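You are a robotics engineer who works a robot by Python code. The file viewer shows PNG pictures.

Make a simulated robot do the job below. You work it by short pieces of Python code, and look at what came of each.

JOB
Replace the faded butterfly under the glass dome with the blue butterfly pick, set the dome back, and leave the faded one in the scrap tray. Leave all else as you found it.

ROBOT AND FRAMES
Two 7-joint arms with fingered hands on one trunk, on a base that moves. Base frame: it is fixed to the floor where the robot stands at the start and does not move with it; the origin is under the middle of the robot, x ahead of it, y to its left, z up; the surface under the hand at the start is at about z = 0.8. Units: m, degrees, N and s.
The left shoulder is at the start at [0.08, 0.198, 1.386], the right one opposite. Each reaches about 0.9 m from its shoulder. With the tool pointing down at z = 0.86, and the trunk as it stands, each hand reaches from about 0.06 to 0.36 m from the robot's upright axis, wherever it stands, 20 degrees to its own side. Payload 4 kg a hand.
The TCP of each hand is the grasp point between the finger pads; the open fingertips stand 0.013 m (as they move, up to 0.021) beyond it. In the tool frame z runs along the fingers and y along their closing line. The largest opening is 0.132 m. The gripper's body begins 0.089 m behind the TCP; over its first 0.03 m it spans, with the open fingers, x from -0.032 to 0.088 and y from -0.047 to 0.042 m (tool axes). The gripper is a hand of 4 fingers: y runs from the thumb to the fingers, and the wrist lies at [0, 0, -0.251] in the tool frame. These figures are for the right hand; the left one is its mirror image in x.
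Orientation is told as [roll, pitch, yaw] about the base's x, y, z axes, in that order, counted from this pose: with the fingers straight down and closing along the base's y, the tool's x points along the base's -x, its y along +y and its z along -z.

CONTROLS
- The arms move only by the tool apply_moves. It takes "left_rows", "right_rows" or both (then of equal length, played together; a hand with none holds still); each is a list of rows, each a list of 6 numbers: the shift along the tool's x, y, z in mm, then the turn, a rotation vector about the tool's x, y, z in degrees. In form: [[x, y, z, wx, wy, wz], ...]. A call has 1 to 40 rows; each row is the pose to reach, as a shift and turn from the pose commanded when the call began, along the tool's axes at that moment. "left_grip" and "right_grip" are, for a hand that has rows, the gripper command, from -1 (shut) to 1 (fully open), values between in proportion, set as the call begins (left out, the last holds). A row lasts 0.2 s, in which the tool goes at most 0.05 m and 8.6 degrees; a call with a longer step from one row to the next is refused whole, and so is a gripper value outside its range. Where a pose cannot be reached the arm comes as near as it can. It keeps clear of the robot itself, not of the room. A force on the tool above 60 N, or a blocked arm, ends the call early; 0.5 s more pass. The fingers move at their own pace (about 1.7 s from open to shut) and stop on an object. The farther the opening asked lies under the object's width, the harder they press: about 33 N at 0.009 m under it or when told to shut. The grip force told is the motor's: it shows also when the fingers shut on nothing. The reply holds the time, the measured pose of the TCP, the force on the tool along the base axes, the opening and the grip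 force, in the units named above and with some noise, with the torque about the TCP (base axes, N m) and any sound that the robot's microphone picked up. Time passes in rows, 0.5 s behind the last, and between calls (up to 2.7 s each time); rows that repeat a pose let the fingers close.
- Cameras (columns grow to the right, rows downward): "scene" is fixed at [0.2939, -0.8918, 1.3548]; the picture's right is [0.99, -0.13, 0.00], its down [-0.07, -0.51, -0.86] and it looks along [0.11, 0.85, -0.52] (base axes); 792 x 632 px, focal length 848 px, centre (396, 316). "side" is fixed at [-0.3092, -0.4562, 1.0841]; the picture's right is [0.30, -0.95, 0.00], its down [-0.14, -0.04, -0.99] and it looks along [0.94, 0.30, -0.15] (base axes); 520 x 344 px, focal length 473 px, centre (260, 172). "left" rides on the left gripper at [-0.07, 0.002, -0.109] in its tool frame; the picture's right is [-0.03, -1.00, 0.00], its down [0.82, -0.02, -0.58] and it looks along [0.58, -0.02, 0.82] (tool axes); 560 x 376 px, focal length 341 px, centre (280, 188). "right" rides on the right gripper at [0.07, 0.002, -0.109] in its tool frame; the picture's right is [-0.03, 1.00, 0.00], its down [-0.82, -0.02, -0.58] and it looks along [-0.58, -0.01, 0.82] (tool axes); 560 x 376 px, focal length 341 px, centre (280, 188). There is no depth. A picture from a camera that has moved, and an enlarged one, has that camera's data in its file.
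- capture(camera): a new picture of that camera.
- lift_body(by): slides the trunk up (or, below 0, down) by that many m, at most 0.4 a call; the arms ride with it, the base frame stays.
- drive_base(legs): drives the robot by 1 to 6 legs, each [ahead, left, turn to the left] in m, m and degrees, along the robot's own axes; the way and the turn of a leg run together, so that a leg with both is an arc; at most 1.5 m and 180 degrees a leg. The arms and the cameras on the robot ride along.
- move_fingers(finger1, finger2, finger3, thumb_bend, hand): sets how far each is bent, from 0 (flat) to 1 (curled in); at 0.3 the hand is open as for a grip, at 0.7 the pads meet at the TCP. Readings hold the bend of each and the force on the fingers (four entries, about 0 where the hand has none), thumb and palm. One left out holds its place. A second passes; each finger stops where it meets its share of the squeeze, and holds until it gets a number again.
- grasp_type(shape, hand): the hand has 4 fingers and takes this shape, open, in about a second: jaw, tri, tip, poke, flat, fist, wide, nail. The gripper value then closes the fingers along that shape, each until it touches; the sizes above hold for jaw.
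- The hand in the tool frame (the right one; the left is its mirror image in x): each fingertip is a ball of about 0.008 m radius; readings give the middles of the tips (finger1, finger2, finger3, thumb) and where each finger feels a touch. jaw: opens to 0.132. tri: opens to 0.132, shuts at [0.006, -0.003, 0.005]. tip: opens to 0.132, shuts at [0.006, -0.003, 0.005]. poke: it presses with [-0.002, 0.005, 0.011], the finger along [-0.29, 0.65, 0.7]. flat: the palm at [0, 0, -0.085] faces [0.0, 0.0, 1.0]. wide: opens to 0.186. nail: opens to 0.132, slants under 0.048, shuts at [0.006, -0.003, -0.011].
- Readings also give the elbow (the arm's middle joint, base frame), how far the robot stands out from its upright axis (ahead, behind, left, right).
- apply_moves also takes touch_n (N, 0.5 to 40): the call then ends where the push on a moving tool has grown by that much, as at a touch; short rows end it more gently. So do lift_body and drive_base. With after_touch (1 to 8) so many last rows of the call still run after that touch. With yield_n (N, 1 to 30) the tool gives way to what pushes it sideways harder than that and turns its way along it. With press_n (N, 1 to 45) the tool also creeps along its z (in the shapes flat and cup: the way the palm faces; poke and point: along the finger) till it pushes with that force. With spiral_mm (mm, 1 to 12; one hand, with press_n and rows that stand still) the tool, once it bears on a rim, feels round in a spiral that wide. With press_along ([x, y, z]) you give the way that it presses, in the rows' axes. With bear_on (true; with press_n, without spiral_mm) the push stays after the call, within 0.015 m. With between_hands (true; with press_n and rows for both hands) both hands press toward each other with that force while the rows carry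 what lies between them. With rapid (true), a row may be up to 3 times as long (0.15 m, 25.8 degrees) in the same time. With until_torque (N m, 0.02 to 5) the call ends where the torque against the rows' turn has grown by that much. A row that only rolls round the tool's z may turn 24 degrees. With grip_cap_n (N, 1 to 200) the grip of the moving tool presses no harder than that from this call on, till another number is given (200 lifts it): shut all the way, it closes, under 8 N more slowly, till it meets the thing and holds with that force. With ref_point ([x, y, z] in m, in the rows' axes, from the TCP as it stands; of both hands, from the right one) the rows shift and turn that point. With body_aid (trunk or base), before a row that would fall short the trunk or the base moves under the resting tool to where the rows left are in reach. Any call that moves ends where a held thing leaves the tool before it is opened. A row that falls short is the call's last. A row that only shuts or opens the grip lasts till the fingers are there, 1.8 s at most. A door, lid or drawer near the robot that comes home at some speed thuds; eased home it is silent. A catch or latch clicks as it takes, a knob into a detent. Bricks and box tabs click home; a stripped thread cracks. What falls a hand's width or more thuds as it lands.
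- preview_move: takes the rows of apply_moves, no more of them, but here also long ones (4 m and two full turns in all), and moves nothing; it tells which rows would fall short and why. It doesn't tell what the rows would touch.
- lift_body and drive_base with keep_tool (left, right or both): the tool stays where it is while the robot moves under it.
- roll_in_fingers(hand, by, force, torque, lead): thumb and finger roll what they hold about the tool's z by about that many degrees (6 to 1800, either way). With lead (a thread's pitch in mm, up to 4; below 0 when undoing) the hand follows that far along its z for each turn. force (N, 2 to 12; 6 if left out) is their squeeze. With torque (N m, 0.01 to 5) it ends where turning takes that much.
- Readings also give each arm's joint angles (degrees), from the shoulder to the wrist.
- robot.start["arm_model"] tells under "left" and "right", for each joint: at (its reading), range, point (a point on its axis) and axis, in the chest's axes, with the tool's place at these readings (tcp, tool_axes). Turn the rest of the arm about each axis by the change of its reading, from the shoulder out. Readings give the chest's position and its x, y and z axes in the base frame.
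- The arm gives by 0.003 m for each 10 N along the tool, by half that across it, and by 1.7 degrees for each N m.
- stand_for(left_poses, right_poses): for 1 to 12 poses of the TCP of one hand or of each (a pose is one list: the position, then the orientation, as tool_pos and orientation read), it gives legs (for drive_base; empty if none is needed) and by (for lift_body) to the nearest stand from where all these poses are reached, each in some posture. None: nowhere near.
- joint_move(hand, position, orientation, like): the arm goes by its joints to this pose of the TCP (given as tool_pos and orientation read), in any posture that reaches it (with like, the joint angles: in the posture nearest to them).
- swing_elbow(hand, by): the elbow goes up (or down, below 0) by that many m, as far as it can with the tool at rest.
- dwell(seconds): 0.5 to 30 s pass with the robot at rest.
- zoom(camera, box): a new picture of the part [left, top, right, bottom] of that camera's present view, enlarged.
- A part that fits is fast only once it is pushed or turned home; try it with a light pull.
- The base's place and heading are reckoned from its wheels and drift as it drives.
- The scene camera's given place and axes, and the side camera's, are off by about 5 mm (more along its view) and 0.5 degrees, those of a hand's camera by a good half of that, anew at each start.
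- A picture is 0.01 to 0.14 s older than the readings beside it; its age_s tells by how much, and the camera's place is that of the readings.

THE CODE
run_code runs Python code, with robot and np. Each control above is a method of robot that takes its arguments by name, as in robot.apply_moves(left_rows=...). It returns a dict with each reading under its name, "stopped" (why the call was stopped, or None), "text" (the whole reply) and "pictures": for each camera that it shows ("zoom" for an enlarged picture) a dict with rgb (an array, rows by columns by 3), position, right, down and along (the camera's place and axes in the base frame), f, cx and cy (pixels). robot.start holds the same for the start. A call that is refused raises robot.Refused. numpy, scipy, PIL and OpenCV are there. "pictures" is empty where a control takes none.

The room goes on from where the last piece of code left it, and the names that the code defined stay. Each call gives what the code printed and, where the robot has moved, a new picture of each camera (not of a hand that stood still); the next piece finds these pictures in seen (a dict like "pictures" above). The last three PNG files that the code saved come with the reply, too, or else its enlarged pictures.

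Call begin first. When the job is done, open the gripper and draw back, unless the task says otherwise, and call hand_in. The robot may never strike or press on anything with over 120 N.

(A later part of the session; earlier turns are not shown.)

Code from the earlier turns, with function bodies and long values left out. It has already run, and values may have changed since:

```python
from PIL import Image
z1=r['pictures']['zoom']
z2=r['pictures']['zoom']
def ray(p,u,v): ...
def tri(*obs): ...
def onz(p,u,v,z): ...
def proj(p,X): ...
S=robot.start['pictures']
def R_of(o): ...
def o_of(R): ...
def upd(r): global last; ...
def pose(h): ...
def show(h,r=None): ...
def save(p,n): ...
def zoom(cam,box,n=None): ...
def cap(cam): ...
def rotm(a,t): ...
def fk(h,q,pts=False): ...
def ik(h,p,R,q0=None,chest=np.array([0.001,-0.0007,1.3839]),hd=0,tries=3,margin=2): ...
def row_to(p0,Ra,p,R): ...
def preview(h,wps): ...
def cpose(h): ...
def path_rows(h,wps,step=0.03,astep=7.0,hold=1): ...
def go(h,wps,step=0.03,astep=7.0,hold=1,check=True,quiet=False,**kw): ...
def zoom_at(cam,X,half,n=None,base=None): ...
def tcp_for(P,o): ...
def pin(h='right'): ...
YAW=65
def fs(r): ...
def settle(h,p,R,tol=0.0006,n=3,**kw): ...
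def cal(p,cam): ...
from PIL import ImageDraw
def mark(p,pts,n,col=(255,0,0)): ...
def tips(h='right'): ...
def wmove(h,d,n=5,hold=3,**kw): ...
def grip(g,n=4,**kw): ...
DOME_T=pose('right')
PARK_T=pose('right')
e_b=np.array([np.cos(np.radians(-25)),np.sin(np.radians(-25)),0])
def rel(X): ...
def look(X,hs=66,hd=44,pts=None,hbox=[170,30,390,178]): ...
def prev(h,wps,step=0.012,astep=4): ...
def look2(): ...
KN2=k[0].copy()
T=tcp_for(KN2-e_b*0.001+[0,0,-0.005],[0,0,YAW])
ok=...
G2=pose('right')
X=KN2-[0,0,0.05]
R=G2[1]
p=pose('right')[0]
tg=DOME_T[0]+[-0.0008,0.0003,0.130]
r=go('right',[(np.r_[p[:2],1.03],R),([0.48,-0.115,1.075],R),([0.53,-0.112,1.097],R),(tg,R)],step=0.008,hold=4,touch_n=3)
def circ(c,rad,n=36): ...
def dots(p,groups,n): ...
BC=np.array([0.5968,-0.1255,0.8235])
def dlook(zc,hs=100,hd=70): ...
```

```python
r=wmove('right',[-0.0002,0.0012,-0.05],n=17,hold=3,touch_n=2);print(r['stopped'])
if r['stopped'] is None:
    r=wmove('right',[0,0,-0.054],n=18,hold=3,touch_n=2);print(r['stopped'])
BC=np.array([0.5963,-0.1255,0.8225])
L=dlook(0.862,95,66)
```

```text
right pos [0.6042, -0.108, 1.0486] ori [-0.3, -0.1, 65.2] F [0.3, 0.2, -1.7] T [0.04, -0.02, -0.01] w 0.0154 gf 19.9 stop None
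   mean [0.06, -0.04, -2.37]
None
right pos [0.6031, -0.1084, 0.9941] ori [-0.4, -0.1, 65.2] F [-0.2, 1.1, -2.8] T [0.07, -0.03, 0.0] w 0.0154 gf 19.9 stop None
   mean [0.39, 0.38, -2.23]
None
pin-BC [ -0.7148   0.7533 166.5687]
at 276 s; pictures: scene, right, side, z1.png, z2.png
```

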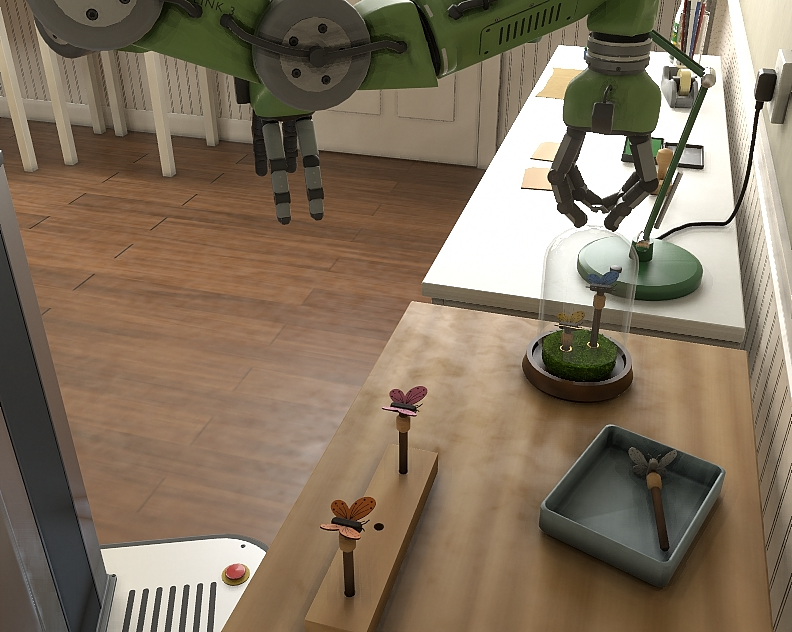

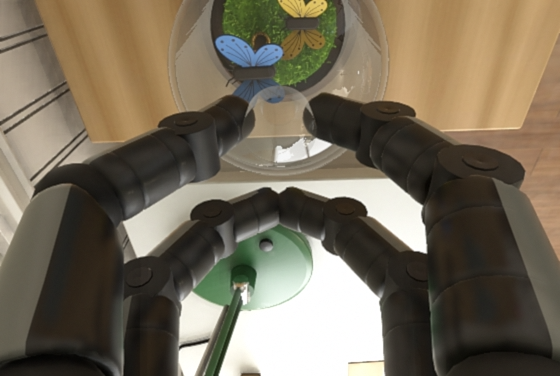

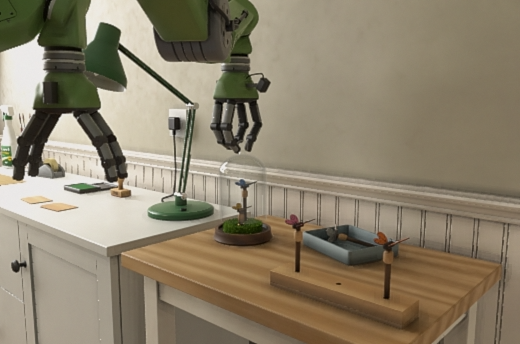

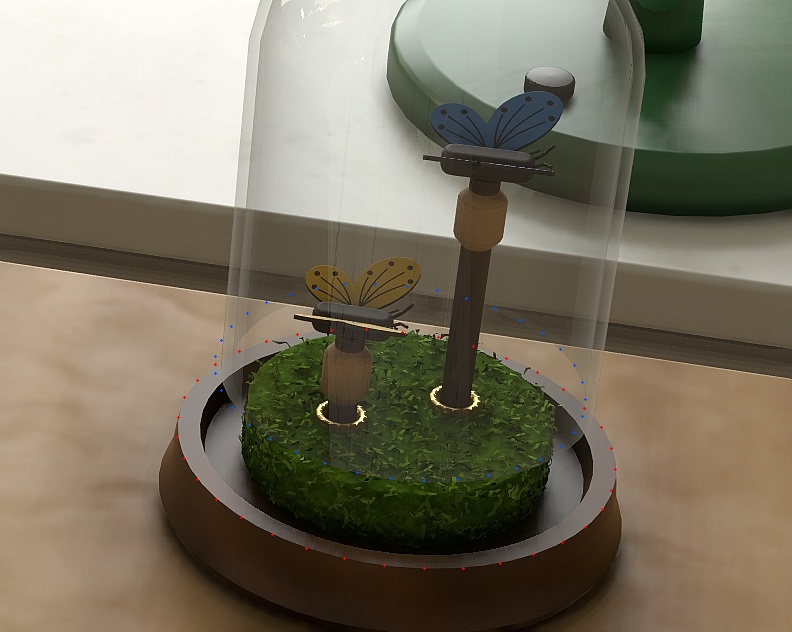

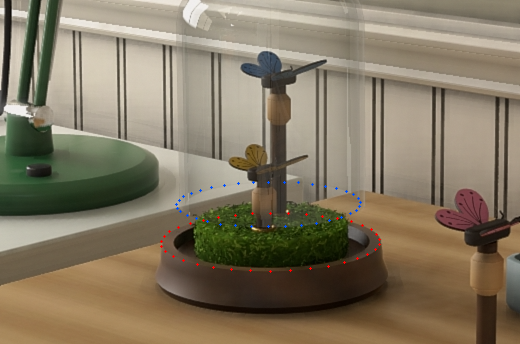

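```python
r=wmove('right',[-0.0013,0.0002,-0.002],n=2,hold=2)
r=wmove('right',[0,0,-0.029],n=29,hold=2,touch_n=1.8);print(r['stopped'])
r=upd(robot.dwell(seconds=0.6));show('right');print(r['right_mean force'])
for i in range(3):
    if r['right_mean force'][2]>-0.5:break
    r=wmove('right',[0,0,-0.001],n=2,hold=4)
print('expected z',G2[0][2]+DOME_T[0][2]-PARK_T[0][2])
L=dlook(0.862,95,66)
```

```text
right pos [0.6019, -0.1095, 0.9936] ori [-0.3, 0.0, 65.2] F [0.2, 0.2, -3.5] T [0.02, 0.0, -0.05] w 0.0154 gf 20.4 stop None
   mean [0.11, 0.02, -2.24]
right pos [0.6026, -0.1084, 0.9688] ori [-0.3, 0.0, 65.2] F [0.8, -0.1, -1.9] T [0.06, 0.0, -0.03] w 0.0154 gf 20.3 stop stopped in row 26 (right hand): the force on the tool changed by as much as was asked; the commanded pose now lies on the row's line, as far along as the tool got
   mean None
stopped in row 26 (right hand): the force on the tool changed by as much as was asked; the commanded pose now lies on the row's line, as far along as the tool got
right pos [0.6026, -0.1086, 0.9691] ori [-0.3, -0.1, 65.2] F [-0.7, 0.1, -2.3] T [0.0, -0.01, -0.01] w 0.0154 gf 20.2 stop None
[-0.01, -0.42, -2.13]
right pos [0.6023, -0.1082, 0.9689] ori [-0.4, 0.0, 65.2] F [0.5, -0.6, 0.1] T [0.03, -0.01, -0.02] w 0.0159 gf 20.0 stop None
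   mean [0.69, -0.08, -1.12]
right pos [0.6025, -0.1095, 0.9669] ori [-0.4, 0.0, 65.1] F [0.9, 0.1, 1.2] T [-0.04, 0.02, 0.03] w 0.0159 gf 20.2 stop None
   mean [1.18, -0.35, 1.4]
expected z 0.9659
pin-BC [ -1.347   -0.3415 139.4001]
at 286 s; pictures: scene, right, side, z1.png, z2.png
```

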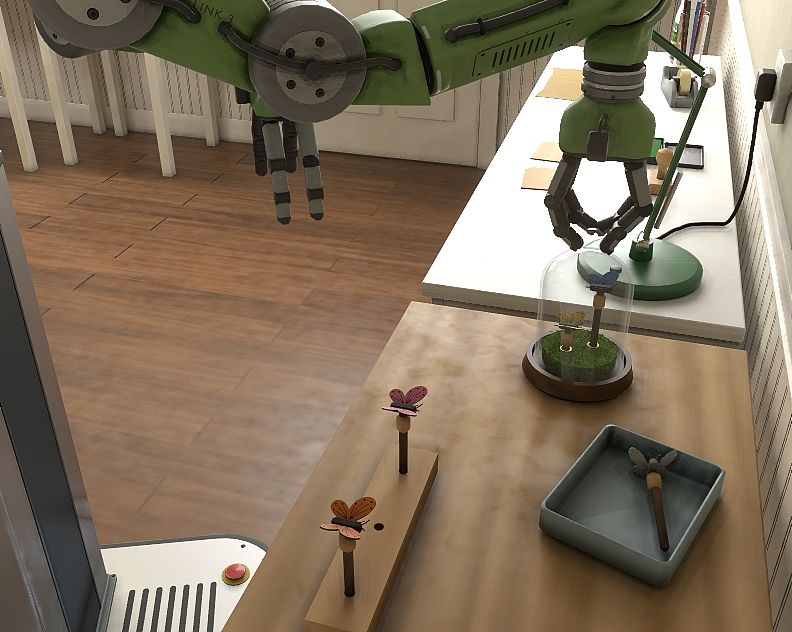

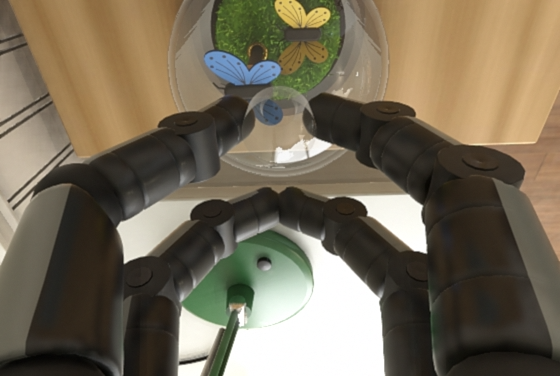

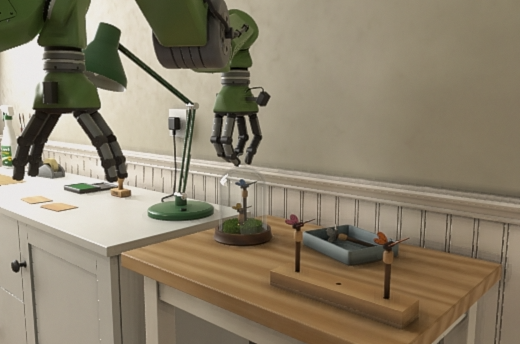

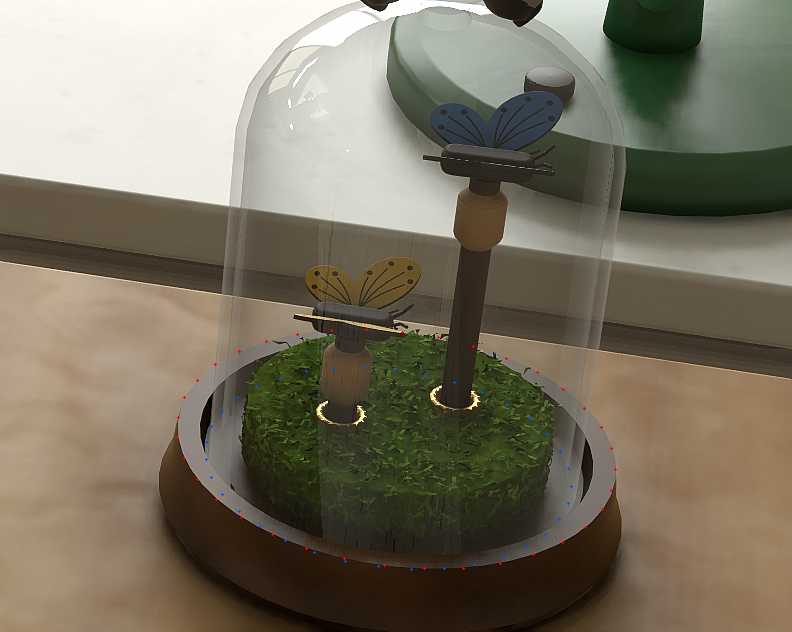

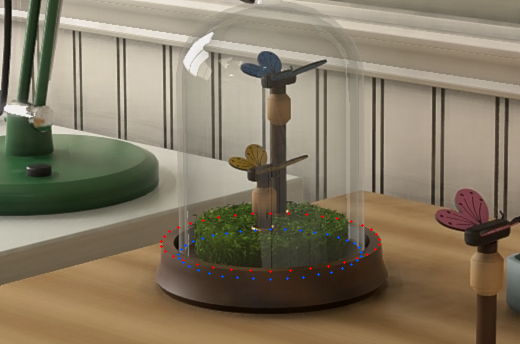

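```python
r=grip(-0.6,n=4);r=grip(-0.25,n=4)
r=wmove('right',[0,0,0.06],n=10,hold=0,touch_n=2.5)
r=go('right',[([0.56,-0.20,1.04],R_of([0,0,YAW])),([0.42,-0.36,1.04],R_of([0,0,30])),([0.30,-0.437,1.025],R_of([0,0,0]))],step=0.025,hold=1)
r=upd(robot.grasp_type(shape='jaw',hand='right'))
r=upd(robot.apply_moves(right_rows=[[0]*6]*4,right_grip=1,grip_cap_n=200));fs(r)
r=upd(robot.dwell(seconds=3))
f1=zoom('scene',[500,210,680,410]);f2=zoom('side',[195,140,305,255])
Image.fromarray(np.hstack([z1['rgb'][:,150:600],f1['rgb'][:,150:600]])).save('z1.png')
Image.fromarray(np.hstack([z2['rgb'][:,120:360],f2['rgb'][:,120:360]])).resize((960,688)).save('z2.png')
fsn=cap('scene');d=np.abs(fsn['rgb'].astype(int)-S['scene']['rgb'].astype(int)).sum(2)
Image.fromarray(np.clip(d*2,0,255).astype(np.uint8)).save('z3.png')
```

```text
tip 0.0256 0.0 [0.1, 0.0, 0.1, 0.0, 0.0, 0.0] [0.62, 0.62, 0.62, 0.62] [[0.021, 0.0049], [0.021, 0.0053], [-0.02, 0.005], [-0.0205, 0.005]] 287.9
    pos [0.6024, -0.1095, 0.9665] meanF [0.35, -0.19, 0.25] None None
tip 0.0487 0.2 [0.0, 0.1, 0.0, 0.1, 0.0, 0.1] [0.55, 0.55, 0.55, 0.55] [[0.0318, 0.0055], [0.0317, 0.0047], [-0.0325, 0.0051], [-0.0339, 0.0048]] 289.3
    pos [0.6024, -0.1096, 0.9665] meanF [0.18, 0.23, -0.04] None None
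right pos [0.6027, -0.109, 1.0258] ori [-0.4, -0.1, 65.1] F [0.0, 0.0, -0.4] T [0.01, 0.03, 0.0] w 0.0487 gf 0.0 stop None
   mean None
right pos [0.3004, -0.4384, 1.0246] ori [0.1, 0.5, 0.1] F [-0.2, -1.0, 0.1] T [0.0, -0.01, -0.01] w 0.0488 gf 0.1 stop None
   err mm [ 0.4 -1.4 -0.4] deg 0.52 sound None
jaw 0.1322 0.1 [0.1, 0.1, 0.0, 0.0, 0.0, 0.0] [0.3, 0.3, 0.3, 0.3] [[0.0729, 0.0058], [0.0726, 0.0061], [-0.0743, 0.0046], [-0.0733, 0.006]] 299.4
at 302 s; pictures: scene, right, side, z1.png, z2.png, z3.png
```

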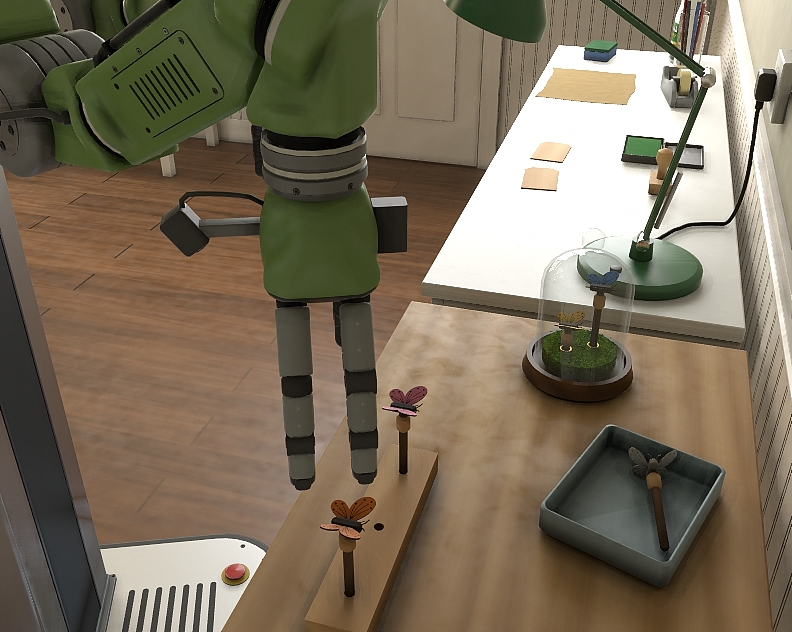

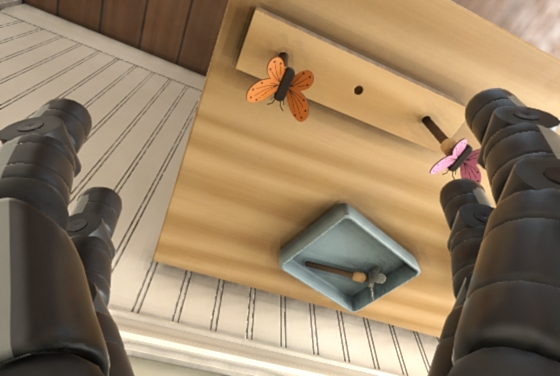

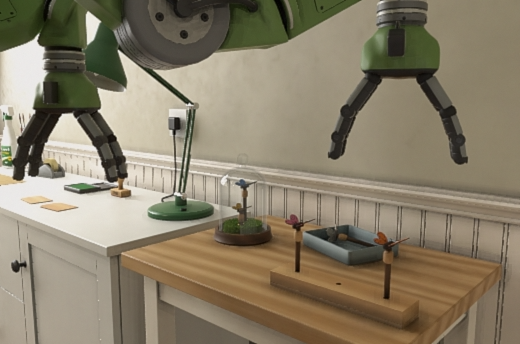

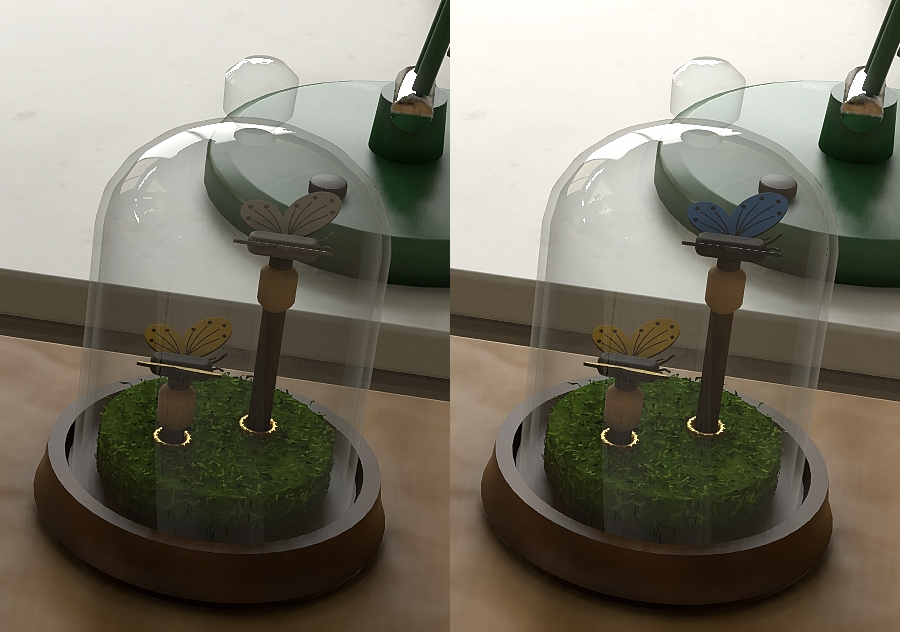

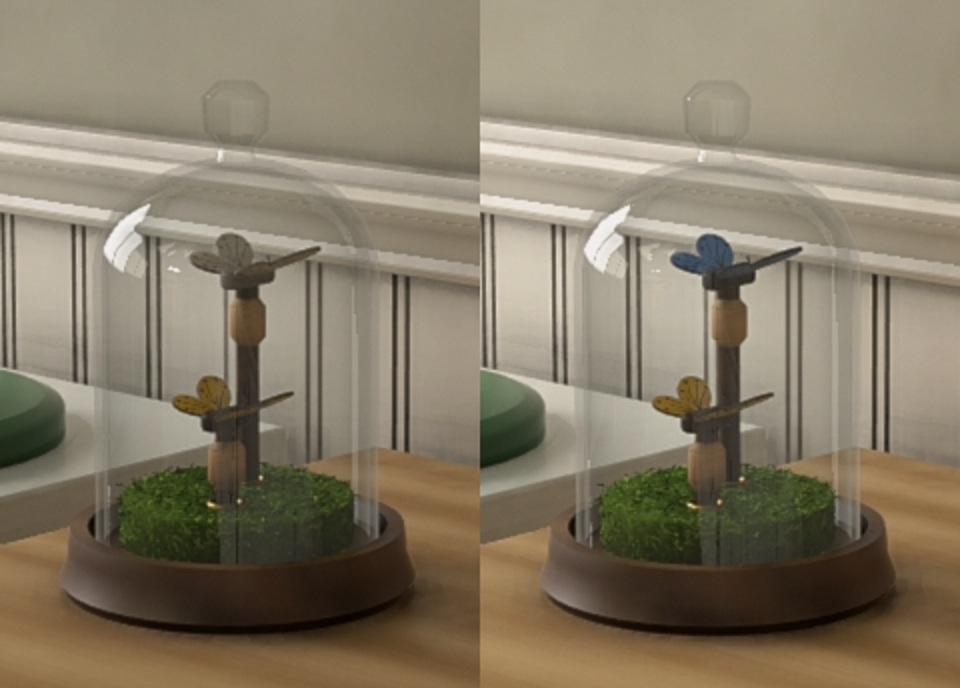

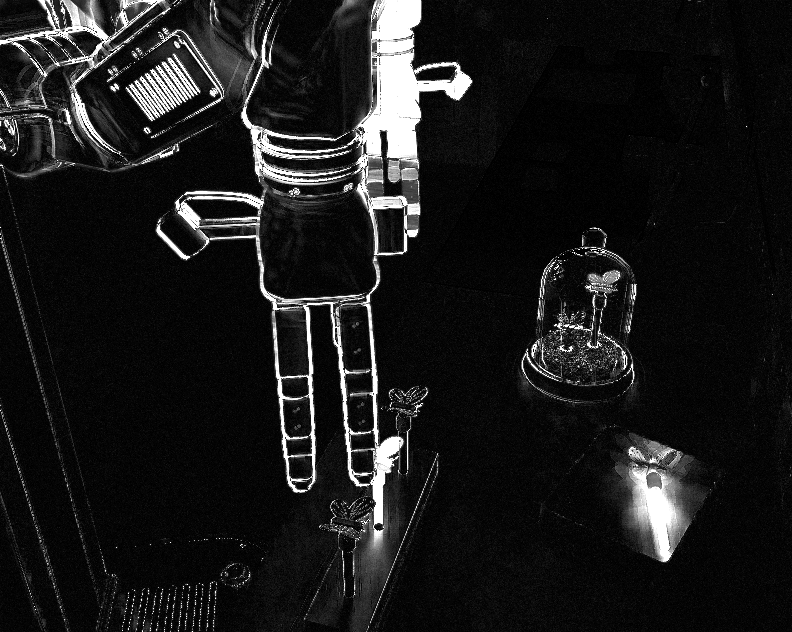

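Request:
hand_in()

```text
Handed in.
```

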